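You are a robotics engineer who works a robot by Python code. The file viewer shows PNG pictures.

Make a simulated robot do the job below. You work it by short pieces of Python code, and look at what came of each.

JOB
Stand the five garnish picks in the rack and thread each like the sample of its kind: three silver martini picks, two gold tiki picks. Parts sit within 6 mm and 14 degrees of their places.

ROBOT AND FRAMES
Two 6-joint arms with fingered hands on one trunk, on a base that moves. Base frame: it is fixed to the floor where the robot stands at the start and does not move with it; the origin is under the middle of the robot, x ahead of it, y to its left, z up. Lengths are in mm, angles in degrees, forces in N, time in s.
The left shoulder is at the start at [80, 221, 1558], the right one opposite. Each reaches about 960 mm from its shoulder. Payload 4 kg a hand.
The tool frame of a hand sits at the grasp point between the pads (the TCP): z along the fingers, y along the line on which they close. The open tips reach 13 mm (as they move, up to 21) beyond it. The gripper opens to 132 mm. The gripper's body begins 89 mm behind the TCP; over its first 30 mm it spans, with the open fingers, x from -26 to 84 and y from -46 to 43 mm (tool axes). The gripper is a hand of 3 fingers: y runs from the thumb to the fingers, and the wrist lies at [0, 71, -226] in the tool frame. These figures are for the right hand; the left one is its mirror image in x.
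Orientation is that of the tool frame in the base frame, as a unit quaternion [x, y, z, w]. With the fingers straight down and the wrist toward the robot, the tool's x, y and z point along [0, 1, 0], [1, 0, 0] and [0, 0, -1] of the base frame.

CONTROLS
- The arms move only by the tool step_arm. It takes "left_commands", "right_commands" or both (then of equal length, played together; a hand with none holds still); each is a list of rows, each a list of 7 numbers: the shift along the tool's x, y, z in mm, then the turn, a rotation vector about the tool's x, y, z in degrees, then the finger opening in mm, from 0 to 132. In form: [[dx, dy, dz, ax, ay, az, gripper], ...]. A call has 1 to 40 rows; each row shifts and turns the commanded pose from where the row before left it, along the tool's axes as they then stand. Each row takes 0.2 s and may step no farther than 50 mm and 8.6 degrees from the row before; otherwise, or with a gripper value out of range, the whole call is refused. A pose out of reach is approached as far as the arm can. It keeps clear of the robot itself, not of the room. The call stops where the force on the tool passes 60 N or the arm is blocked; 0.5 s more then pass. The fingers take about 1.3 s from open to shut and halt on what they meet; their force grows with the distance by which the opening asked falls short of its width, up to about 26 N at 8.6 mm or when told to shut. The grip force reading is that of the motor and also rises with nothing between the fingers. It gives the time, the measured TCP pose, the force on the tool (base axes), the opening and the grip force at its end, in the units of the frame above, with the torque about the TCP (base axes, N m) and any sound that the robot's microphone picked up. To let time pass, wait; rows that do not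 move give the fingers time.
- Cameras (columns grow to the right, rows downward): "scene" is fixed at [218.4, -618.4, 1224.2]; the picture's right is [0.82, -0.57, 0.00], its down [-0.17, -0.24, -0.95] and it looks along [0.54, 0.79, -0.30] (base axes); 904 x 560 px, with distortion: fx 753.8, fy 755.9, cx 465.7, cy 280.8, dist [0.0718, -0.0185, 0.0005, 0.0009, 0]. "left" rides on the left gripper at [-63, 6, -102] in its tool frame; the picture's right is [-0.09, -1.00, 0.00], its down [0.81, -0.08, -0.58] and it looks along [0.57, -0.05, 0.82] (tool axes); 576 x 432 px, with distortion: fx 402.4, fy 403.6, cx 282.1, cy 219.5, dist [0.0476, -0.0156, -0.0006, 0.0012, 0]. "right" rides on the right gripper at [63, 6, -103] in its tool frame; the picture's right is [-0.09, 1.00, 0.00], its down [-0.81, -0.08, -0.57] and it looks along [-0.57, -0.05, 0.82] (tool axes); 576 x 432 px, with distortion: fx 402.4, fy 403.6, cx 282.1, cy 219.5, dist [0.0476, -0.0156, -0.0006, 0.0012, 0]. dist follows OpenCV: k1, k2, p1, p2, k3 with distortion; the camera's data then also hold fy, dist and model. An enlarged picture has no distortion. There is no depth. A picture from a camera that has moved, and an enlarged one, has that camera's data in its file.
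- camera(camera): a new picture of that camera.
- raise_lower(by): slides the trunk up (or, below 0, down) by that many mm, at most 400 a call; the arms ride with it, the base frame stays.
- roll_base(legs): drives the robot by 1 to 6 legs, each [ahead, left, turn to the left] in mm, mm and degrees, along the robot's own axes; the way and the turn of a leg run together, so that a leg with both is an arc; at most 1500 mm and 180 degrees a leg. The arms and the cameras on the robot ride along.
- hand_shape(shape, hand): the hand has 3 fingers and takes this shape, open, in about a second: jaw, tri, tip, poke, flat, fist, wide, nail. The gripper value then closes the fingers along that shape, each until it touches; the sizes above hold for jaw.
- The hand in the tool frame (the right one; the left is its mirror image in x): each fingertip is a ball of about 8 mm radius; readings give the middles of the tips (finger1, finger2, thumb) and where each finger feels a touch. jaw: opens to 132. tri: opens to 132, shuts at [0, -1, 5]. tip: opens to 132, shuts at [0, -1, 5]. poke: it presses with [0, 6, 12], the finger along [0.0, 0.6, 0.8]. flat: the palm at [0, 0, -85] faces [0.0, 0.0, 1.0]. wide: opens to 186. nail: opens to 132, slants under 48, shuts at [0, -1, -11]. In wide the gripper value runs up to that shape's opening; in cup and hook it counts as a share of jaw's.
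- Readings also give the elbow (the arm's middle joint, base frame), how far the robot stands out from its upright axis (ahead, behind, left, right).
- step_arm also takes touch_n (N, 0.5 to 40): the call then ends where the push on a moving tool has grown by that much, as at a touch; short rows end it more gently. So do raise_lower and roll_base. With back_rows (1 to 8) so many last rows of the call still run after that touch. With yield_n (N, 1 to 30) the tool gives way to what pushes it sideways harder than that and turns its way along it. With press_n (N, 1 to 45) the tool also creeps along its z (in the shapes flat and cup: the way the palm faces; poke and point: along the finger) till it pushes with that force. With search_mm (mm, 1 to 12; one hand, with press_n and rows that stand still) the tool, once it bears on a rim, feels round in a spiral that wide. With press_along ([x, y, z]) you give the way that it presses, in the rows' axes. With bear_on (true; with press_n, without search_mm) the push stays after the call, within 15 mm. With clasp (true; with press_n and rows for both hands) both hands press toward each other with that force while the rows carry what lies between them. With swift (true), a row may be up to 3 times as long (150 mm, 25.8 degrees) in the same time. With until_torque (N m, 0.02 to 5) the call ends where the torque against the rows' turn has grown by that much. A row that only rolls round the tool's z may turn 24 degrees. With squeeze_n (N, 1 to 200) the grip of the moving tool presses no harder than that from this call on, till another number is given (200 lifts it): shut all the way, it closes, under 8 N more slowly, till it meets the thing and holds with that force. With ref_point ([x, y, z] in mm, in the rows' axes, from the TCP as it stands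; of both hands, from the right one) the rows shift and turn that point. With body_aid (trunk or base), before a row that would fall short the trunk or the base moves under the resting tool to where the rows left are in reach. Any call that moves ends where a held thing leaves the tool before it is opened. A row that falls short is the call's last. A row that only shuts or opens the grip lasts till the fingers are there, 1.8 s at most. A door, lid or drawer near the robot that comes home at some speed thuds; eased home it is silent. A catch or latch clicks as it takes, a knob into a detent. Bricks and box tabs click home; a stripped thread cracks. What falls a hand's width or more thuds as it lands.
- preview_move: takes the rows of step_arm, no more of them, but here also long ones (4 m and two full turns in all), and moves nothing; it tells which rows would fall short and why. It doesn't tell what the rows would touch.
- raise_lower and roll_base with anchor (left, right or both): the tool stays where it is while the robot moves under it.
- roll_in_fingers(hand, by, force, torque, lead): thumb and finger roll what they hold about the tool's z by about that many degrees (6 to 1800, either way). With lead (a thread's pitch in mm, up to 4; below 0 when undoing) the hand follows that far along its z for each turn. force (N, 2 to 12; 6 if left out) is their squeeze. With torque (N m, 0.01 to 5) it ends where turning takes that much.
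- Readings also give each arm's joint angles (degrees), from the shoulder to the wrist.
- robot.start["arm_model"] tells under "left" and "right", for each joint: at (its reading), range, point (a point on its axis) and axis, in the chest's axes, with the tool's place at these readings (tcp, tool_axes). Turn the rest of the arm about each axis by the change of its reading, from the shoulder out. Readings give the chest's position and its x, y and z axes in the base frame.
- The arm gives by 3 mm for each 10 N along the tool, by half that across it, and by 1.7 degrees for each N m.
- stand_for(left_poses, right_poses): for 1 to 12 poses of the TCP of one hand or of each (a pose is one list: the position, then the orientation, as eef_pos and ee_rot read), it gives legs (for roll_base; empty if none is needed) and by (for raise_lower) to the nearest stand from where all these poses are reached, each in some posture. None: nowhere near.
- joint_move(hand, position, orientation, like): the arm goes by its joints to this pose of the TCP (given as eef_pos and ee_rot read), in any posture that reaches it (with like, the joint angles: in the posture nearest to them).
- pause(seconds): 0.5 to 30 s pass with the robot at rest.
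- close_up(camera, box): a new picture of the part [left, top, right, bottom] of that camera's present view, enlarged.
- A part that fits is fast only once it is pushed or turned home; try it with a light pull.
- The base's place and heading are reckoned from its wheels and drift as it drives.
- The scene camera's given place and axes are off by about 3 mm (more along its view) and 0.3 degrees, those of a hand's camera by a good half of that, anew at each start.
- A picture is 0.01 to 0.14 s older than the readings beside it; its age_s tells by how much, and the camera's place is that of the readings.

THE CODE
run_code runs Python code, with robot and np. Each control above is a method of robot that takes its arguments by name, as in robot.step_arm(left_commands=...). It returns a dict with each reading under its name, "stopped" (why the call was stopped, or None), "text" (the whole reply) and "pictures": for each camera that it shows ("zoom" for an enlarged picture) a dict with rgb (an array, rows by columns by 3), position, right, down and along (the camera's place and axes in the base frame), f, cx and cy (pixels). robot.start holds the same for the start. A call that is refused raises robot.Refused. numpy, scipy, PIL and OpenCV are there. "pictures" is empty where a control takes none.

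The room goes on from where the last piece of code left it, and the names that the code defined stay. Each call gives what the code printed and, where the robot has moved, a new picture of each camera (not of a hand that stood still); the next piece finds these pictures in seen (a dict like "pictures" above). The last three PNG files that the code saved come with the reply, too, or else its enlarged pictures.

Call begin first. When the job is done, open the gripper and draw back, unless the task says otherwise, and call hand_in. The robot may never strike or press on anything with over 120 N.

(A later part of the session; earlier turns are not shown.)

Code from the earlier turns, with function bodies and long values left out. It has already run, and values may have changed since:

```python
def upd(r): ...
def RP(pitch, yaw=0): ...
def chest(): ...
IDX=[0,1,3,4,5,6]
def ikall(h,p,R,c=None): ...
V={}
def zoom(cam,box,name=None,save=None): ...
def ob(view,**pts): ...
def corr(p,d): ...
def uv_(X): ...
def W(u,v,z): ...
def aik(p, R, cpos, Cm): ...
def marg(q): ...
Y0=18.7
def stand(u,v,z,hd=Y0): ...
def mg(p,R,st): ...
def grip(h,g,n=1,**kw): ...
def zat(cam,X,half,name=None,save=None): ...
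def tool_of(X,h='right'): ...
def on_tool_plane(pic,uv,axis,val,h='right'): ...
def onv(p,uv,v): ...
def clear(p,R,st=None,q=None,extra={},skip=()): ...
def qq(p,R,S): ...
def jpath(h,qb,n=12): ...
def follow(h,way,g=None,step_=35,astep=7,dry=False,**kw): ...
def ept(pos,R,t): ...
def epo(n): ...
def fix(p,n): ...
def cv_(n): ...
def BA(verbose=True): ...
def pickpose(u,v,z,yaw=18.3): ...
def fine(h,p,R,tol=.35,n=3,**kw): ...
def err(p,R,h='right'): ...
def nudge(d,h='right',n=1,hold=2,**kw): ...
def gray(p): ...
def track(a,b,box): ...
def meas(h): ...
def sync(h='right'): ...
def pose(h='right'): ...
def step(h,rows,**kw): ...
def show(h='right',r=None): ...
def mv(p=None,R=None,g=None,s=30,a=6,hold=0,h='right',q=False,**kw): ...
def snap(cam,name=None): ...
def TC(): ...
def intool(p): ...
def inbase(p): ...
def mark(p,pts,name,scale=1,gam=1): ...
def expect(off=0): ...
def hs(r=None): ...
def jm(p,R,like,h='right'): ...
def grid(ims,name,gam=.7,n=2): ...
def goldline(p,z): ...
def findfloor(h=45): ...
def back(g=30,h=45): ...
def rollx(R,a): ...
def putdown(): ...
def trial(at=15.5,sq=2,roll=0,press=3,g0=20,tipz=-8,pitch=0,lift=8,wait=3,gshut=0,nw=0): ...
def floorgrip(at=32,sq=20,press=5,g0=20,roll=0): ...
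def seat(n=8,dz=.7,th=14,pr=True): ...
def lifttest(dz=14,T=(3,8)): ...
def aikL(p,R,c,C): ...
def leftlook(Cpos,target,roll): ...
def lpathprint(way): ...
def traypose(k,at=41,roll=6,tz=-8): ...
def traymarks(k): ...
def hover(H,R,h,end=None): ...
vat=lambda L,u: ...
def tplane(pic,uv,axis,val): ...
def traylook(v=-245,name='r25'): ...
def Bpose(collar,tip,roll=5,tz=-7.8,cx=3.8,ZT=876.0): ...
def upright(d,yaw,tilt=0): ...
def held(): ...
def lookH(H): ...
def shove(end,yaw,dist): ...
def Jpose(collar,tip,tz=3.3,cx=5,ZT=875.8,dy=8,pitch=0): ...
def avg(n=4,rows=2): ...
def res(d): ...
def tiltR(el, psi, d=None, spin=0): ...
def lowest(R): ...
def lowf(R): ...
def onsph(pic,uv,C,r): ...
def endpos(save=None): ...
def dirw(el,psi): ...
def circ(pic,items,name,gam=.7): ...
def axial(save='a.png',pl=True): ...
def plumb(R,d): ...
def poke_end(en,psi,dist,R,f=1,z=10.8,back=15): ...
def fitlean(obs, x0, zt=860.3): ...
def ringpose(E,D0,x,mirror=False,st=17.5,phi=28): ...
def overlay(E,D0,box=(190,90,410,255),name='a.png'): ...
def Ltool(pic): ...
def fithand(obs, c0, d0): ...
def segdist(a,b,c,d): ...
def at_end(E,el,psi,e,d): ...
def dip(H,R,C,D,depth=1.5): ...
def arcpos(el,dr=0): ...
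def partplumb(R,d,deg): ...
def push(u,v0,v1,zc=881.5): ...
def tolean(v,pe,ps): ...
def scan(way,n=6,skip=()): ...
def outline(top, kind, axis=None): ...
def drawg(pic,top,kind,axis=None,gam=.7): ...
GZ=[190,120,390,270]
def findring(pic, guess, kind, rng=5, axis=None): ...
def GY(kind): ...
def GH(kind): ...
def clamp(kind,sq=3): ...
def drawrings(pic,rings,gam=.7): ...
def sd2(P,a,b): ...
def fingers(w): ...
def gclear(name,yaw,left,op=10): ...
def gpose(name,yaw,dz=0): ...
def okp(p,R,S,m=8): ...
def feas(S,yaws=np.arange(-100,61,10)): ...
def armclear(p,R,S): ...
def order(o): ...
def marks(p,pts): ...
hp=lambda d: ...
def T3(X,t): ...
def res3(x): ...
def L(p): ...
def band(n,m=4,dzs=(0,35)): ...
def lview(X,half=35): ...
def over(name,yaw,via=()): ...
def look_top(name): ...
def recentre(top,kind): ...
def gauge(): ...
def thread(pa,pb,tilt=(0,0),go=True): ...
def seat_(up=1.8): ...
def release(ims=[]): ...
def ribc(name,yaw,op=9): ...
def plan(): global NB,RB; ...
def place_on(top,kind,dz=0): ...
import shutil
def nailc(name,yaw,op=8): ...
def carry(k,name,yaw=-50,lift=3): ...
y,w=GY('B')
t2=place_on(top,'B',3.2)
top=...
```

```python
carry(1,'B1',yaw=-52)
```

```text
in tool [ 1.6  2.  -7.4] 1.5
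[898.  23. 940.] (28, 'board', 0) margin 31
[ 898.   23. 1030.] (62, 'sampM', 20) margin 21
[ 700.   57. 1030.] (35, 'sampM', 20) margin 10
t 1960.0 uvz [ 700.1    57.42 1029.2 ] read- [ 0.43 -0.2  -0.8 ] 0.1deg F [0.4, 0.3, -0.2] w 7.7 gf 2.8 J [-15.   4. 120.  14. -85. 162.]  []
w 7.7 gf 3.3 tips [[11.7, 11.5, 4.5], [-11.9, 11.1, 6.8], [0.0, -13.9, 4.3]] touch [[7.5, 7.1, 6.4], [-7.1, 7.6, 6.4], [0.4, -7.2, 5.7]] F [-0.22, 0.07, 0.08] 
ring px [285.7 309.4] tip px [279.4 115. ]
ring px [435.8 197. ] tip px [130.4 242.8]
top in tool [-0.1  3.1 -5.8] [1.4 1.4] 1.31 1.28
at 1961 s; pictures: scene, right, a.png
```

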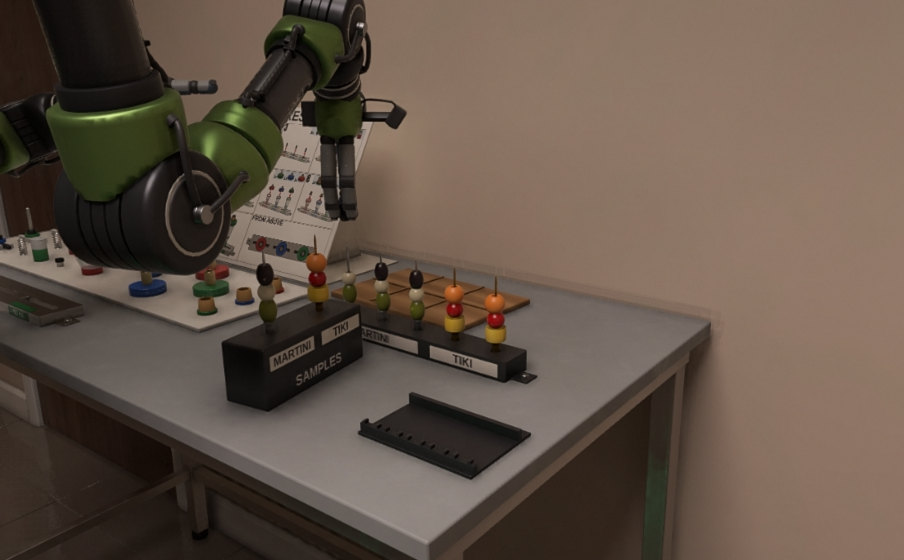

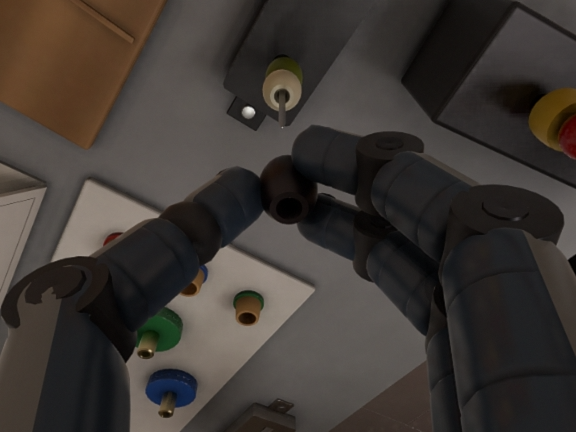

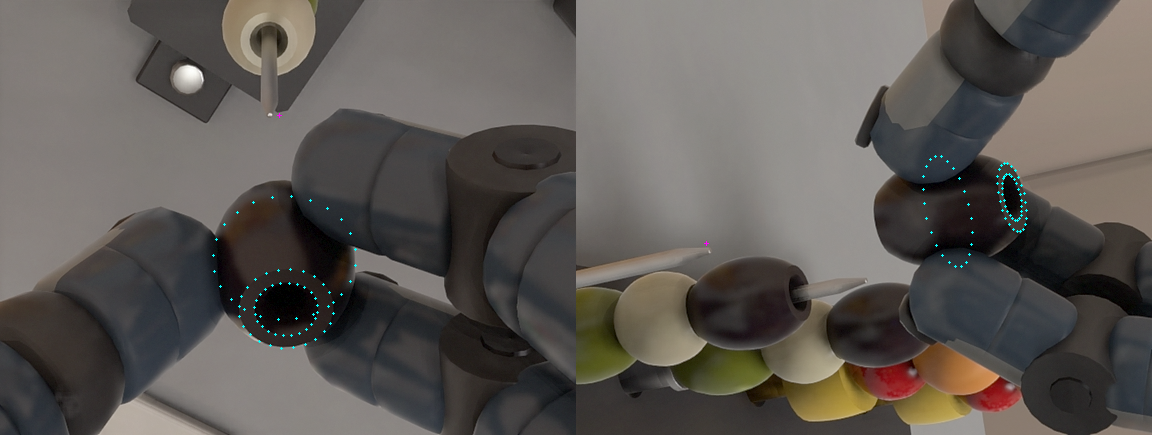

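```python
thread((270,115),(134,251))
```

```text
point [699.5  55.3 978.9] [1.5 1.5] shift [  2.   -0.2 -56.1] gap 33.7
w 7.7 gf 3.1 tips [[11.7, 11.5, 4.5], [-11.9, 11.1, 6.8], [0.0, -13.9, 4.3]] touch [[7.5, 7.0, 6.2], [-6.6, 7.3, 6.3], [0.2, -6.5, 4.6]] F [0.2, 0.09, 0.0] 
w 7.7 gf 3.1 tips [[11.7, 11.5, 4.5], [-11.9, 11.1, 6.8], [0.0, -13.9, 4.3]] touch [[7.0, 7.9, 6.2], [-7.0, 7.1, 5.6], [-0.5, -7.1, 4.8]] F [0.27, 0.07, -0.43] 
t 1967.7 uvz [701.67  57.08 963.87] read- [-0.82  0.77 -0.47] 0.0deg F [0.27, 0.07, -0.43] w 7.7 gf 3.1 J [-16.   0. 112.  14. -75. 160.]  []
at 1968 s; pictures: scene, right, a.png
```

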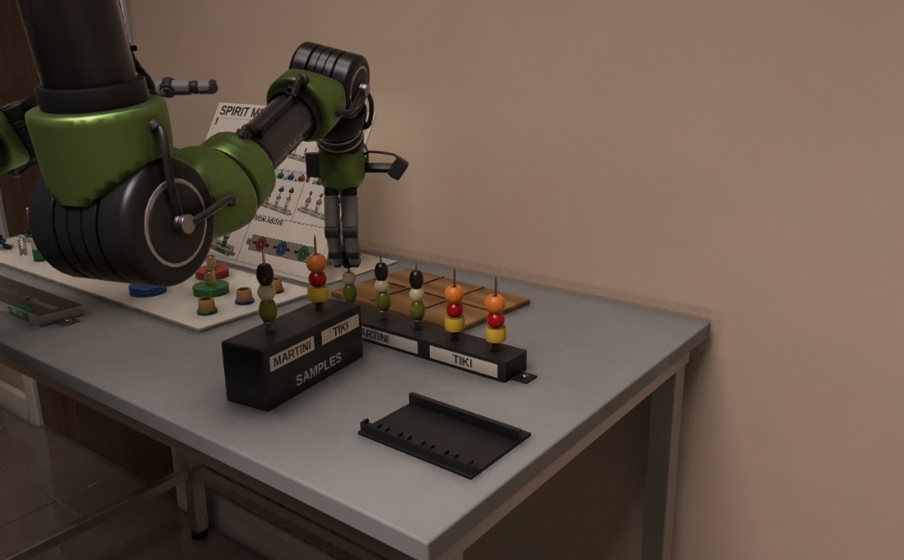

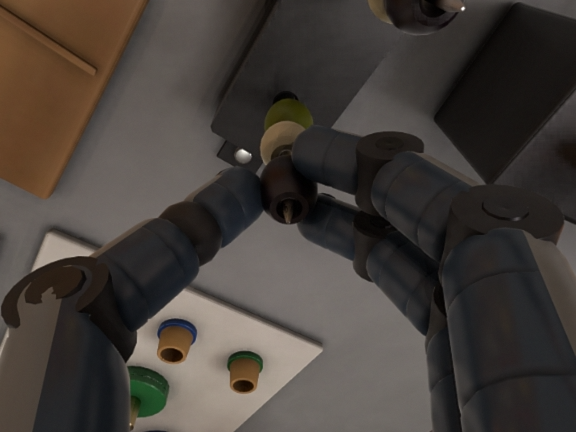

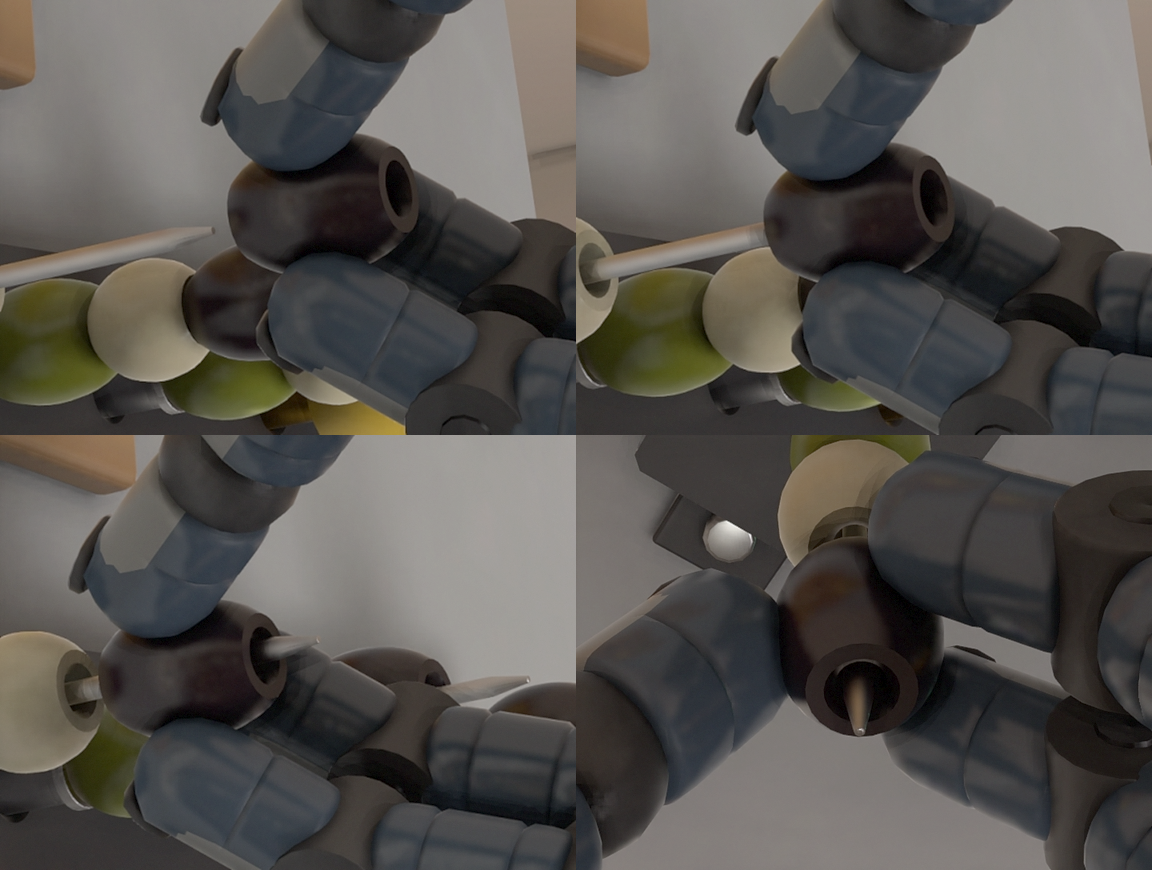

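```python
if seat_(up=1.0):
    way=[(W(760,40,1110),RP(0,Y0-45))];scan(way);follow('right',way,step_=20,astep=4,g=60);nudge([0,0,0],hold=3)
    p=zoom('scene',[235,225,535,385],'sF');grid([p['rgb']],'b.png',gam=.65,n=1)
    p=zoom('scene',[325,235,525,365]);grid([p['rgb']],'c.png',gam=.65,n=1)
```

```text
[702.  57. 959.] (13, 'st2', 0) margin 12
w 7.7 gf 2.6 tips [[11.7, 11.5, 4.5], [-11.9, 11.1, 6.8], [0.0, -13.9, 4.3]] touch [[6.5, 6.9, 6.1], [-7.1, 7.0, 6.3], [-0.2, -6.8, 5.5]] F [0.15, 0.04, -0.45] 
w 19.7 gf 0.1 tips [[11.8, 17.8, 5.0], [-12.5, 17.9, 5.3], [-0.1, -19.8, 4.2]] touch None F [-0.16, 0.28, 0.04] 
t 1973.4 uvz [ 701.15   56.75 1029.92] read- [-0.63 -0.47 -0.12] 0.1deg F [-0.48, 0.06, 0.62] w 20.1 gf 0.0 J [-15.   4. 120.  14. -86. 162.]  []
{1: 62.9, 2: 62.9, 3: 62.4, 4: 53.8, 5: 53.8} []
[ 760.   40. 1110.] (32, 'sampM', 20) margin 11
t 1975.2 uvz [ 760.26   39.97 1110.08] read- [ 0.39 -0.04  0.12] 0.2deg F [-0.7, -0.6, 0.5] w 59.9 gf 0.1 J [-10.  18. 116.  21. -98. 156.]  []
at 1976 s; pictures: scene, right, a.png, b.png, c.png
```

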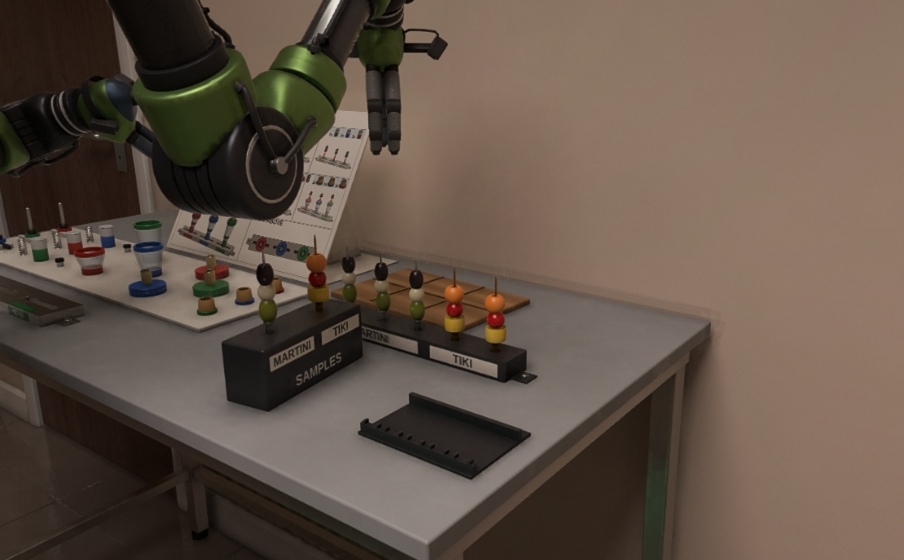

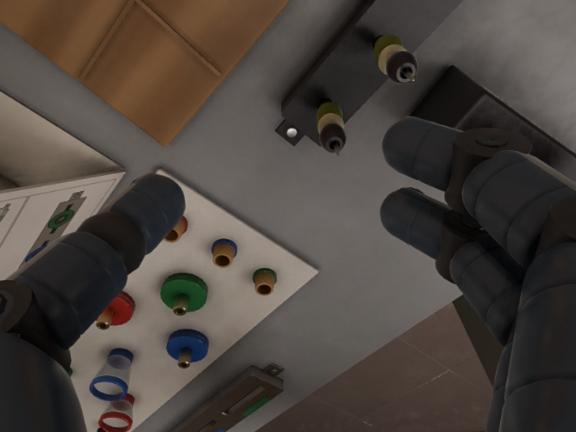

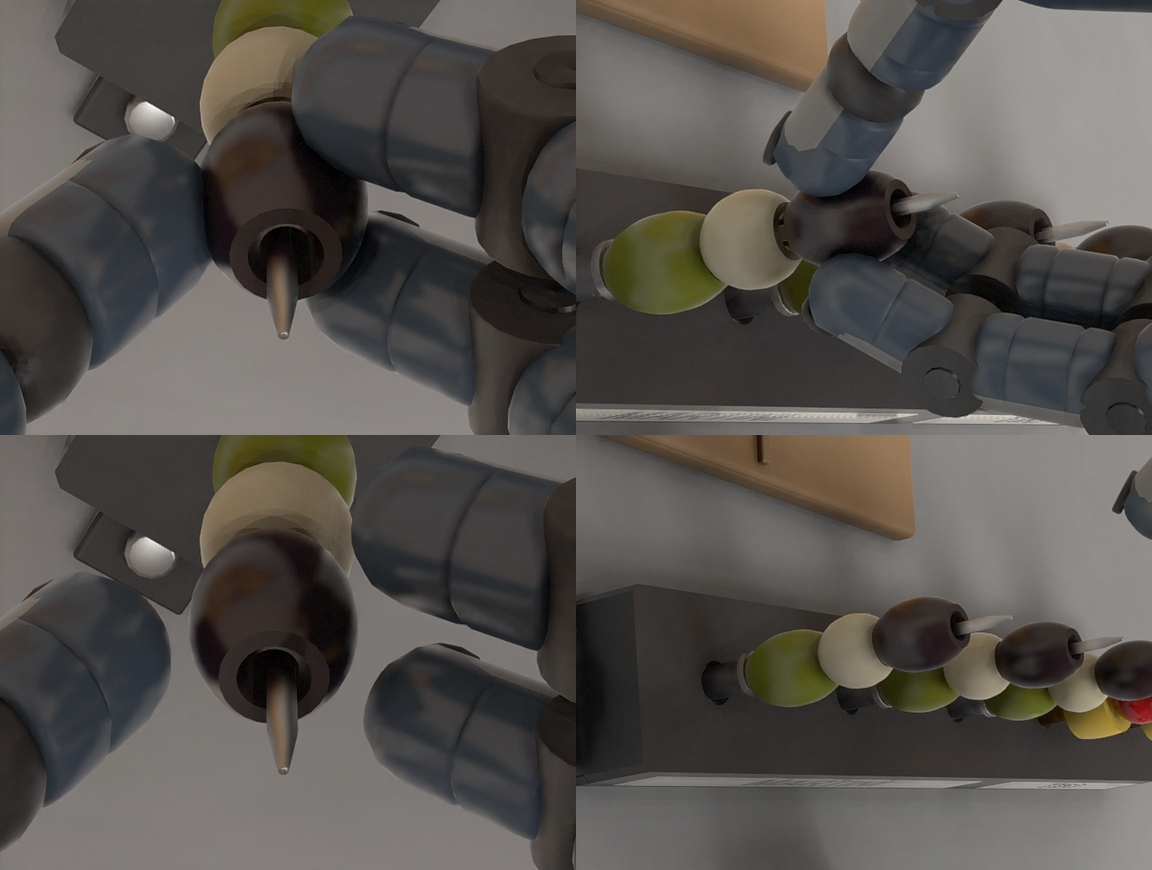

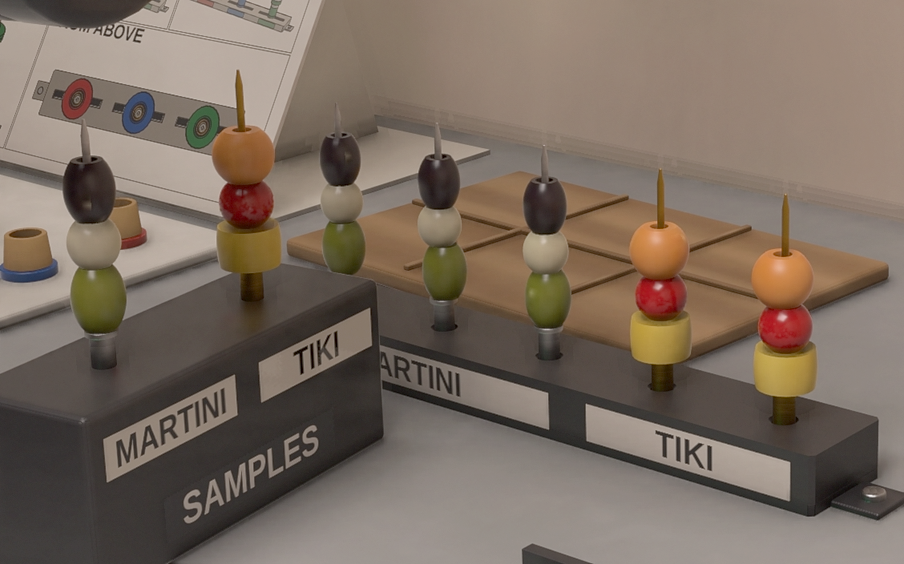

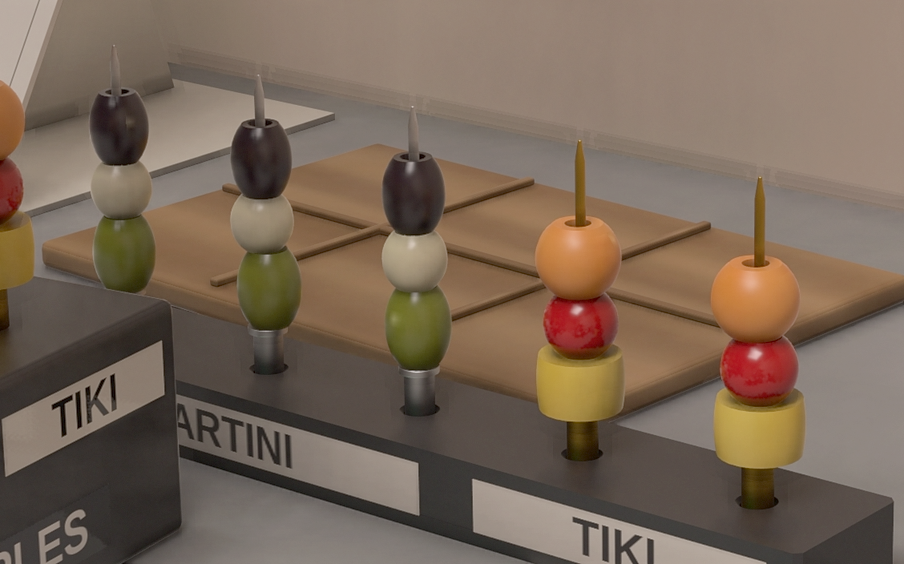

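```python
step('right',[[0,0,0,0,0,0,132.]]*3,squeeze_n=200)
r=upd(robot.raise_lower(by=90));print(r['stopped']);sync('right');sync('left')
r=upd(robot.roll_base(legs=[[-200,0,0]]));print(r['stopped']);sync('right');sync('left')
upd(robot.pause(seconds=3));show('right');show('left')
p=zoom('scene',[235,225,535,385],'sG');grid([p['rgb']],'a.png',gam=.65,n=1)
d=np.abs(V['sG']['rgb'].astype(float)-V['sF']['rgb']).mean(2);print(d.mean())
# free length of each point over its stack, as a share of the pick's height over its holder (read from the picture)
for n,(t_,g_,b_) in dict(sampleM=(119,159,365),H2=(122,156,328),H3=(144,179,356),sampleT=(69,129,298),H4=(168,225,388),H5=(194,253,421)).items(): print(n,round(93*(g_-t_)/(b_-t_),1),'mm')
```

```text
None
None
t 1984.6 uvz [ 560.55   33.55 1201.  ] read- [-2.06 -0.46 -0.5 ] 0.1deg F [0.06, -0.03, 0.01] w 131.8 gf 0.2 J [-10.  18. 116.  21. -98. 156.]  []
t 1984.6 uvz [ 468.72  294.68 1204.  ] read- [-0.73 -0.28 -0.3 ] 0.0deg F [-0.01, -0.06, -0.01] w 131.2 gf 0.0 J [ 28. -18. 116. 109. -87.  64.]  []
7.180218205401786
sampleM 15.1 mm
H2 15.3 mm
H3 15.4 mm
sampleT 24.4 mm
H4 24.1 mm
H5 24.2 mm
at 1985 s; pictures: scene, right, left, a.png
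```

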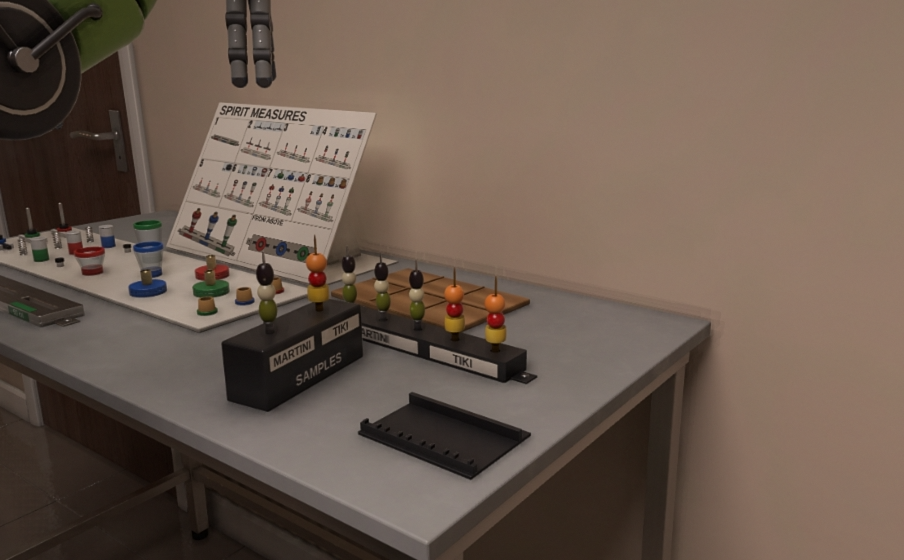

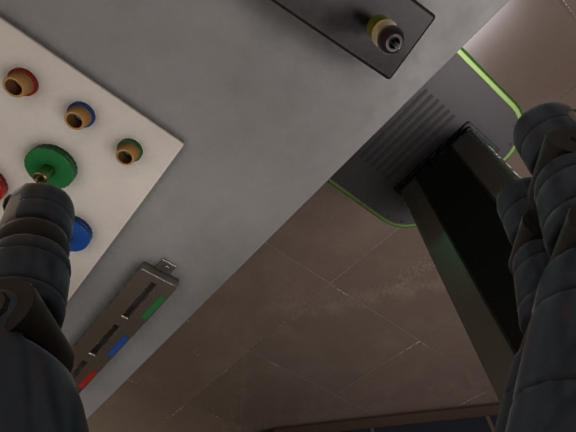

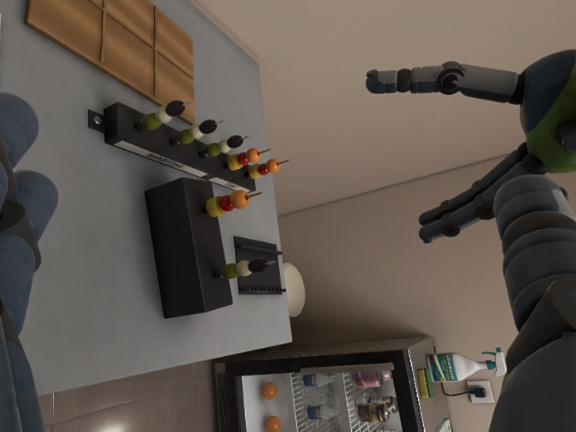

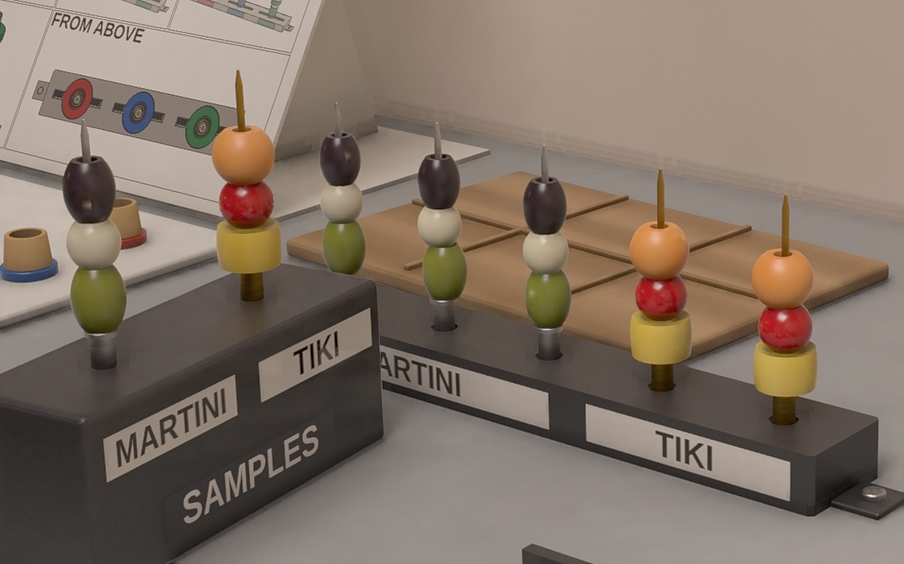

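Request:
hand_in()

```text
Handed in.
```

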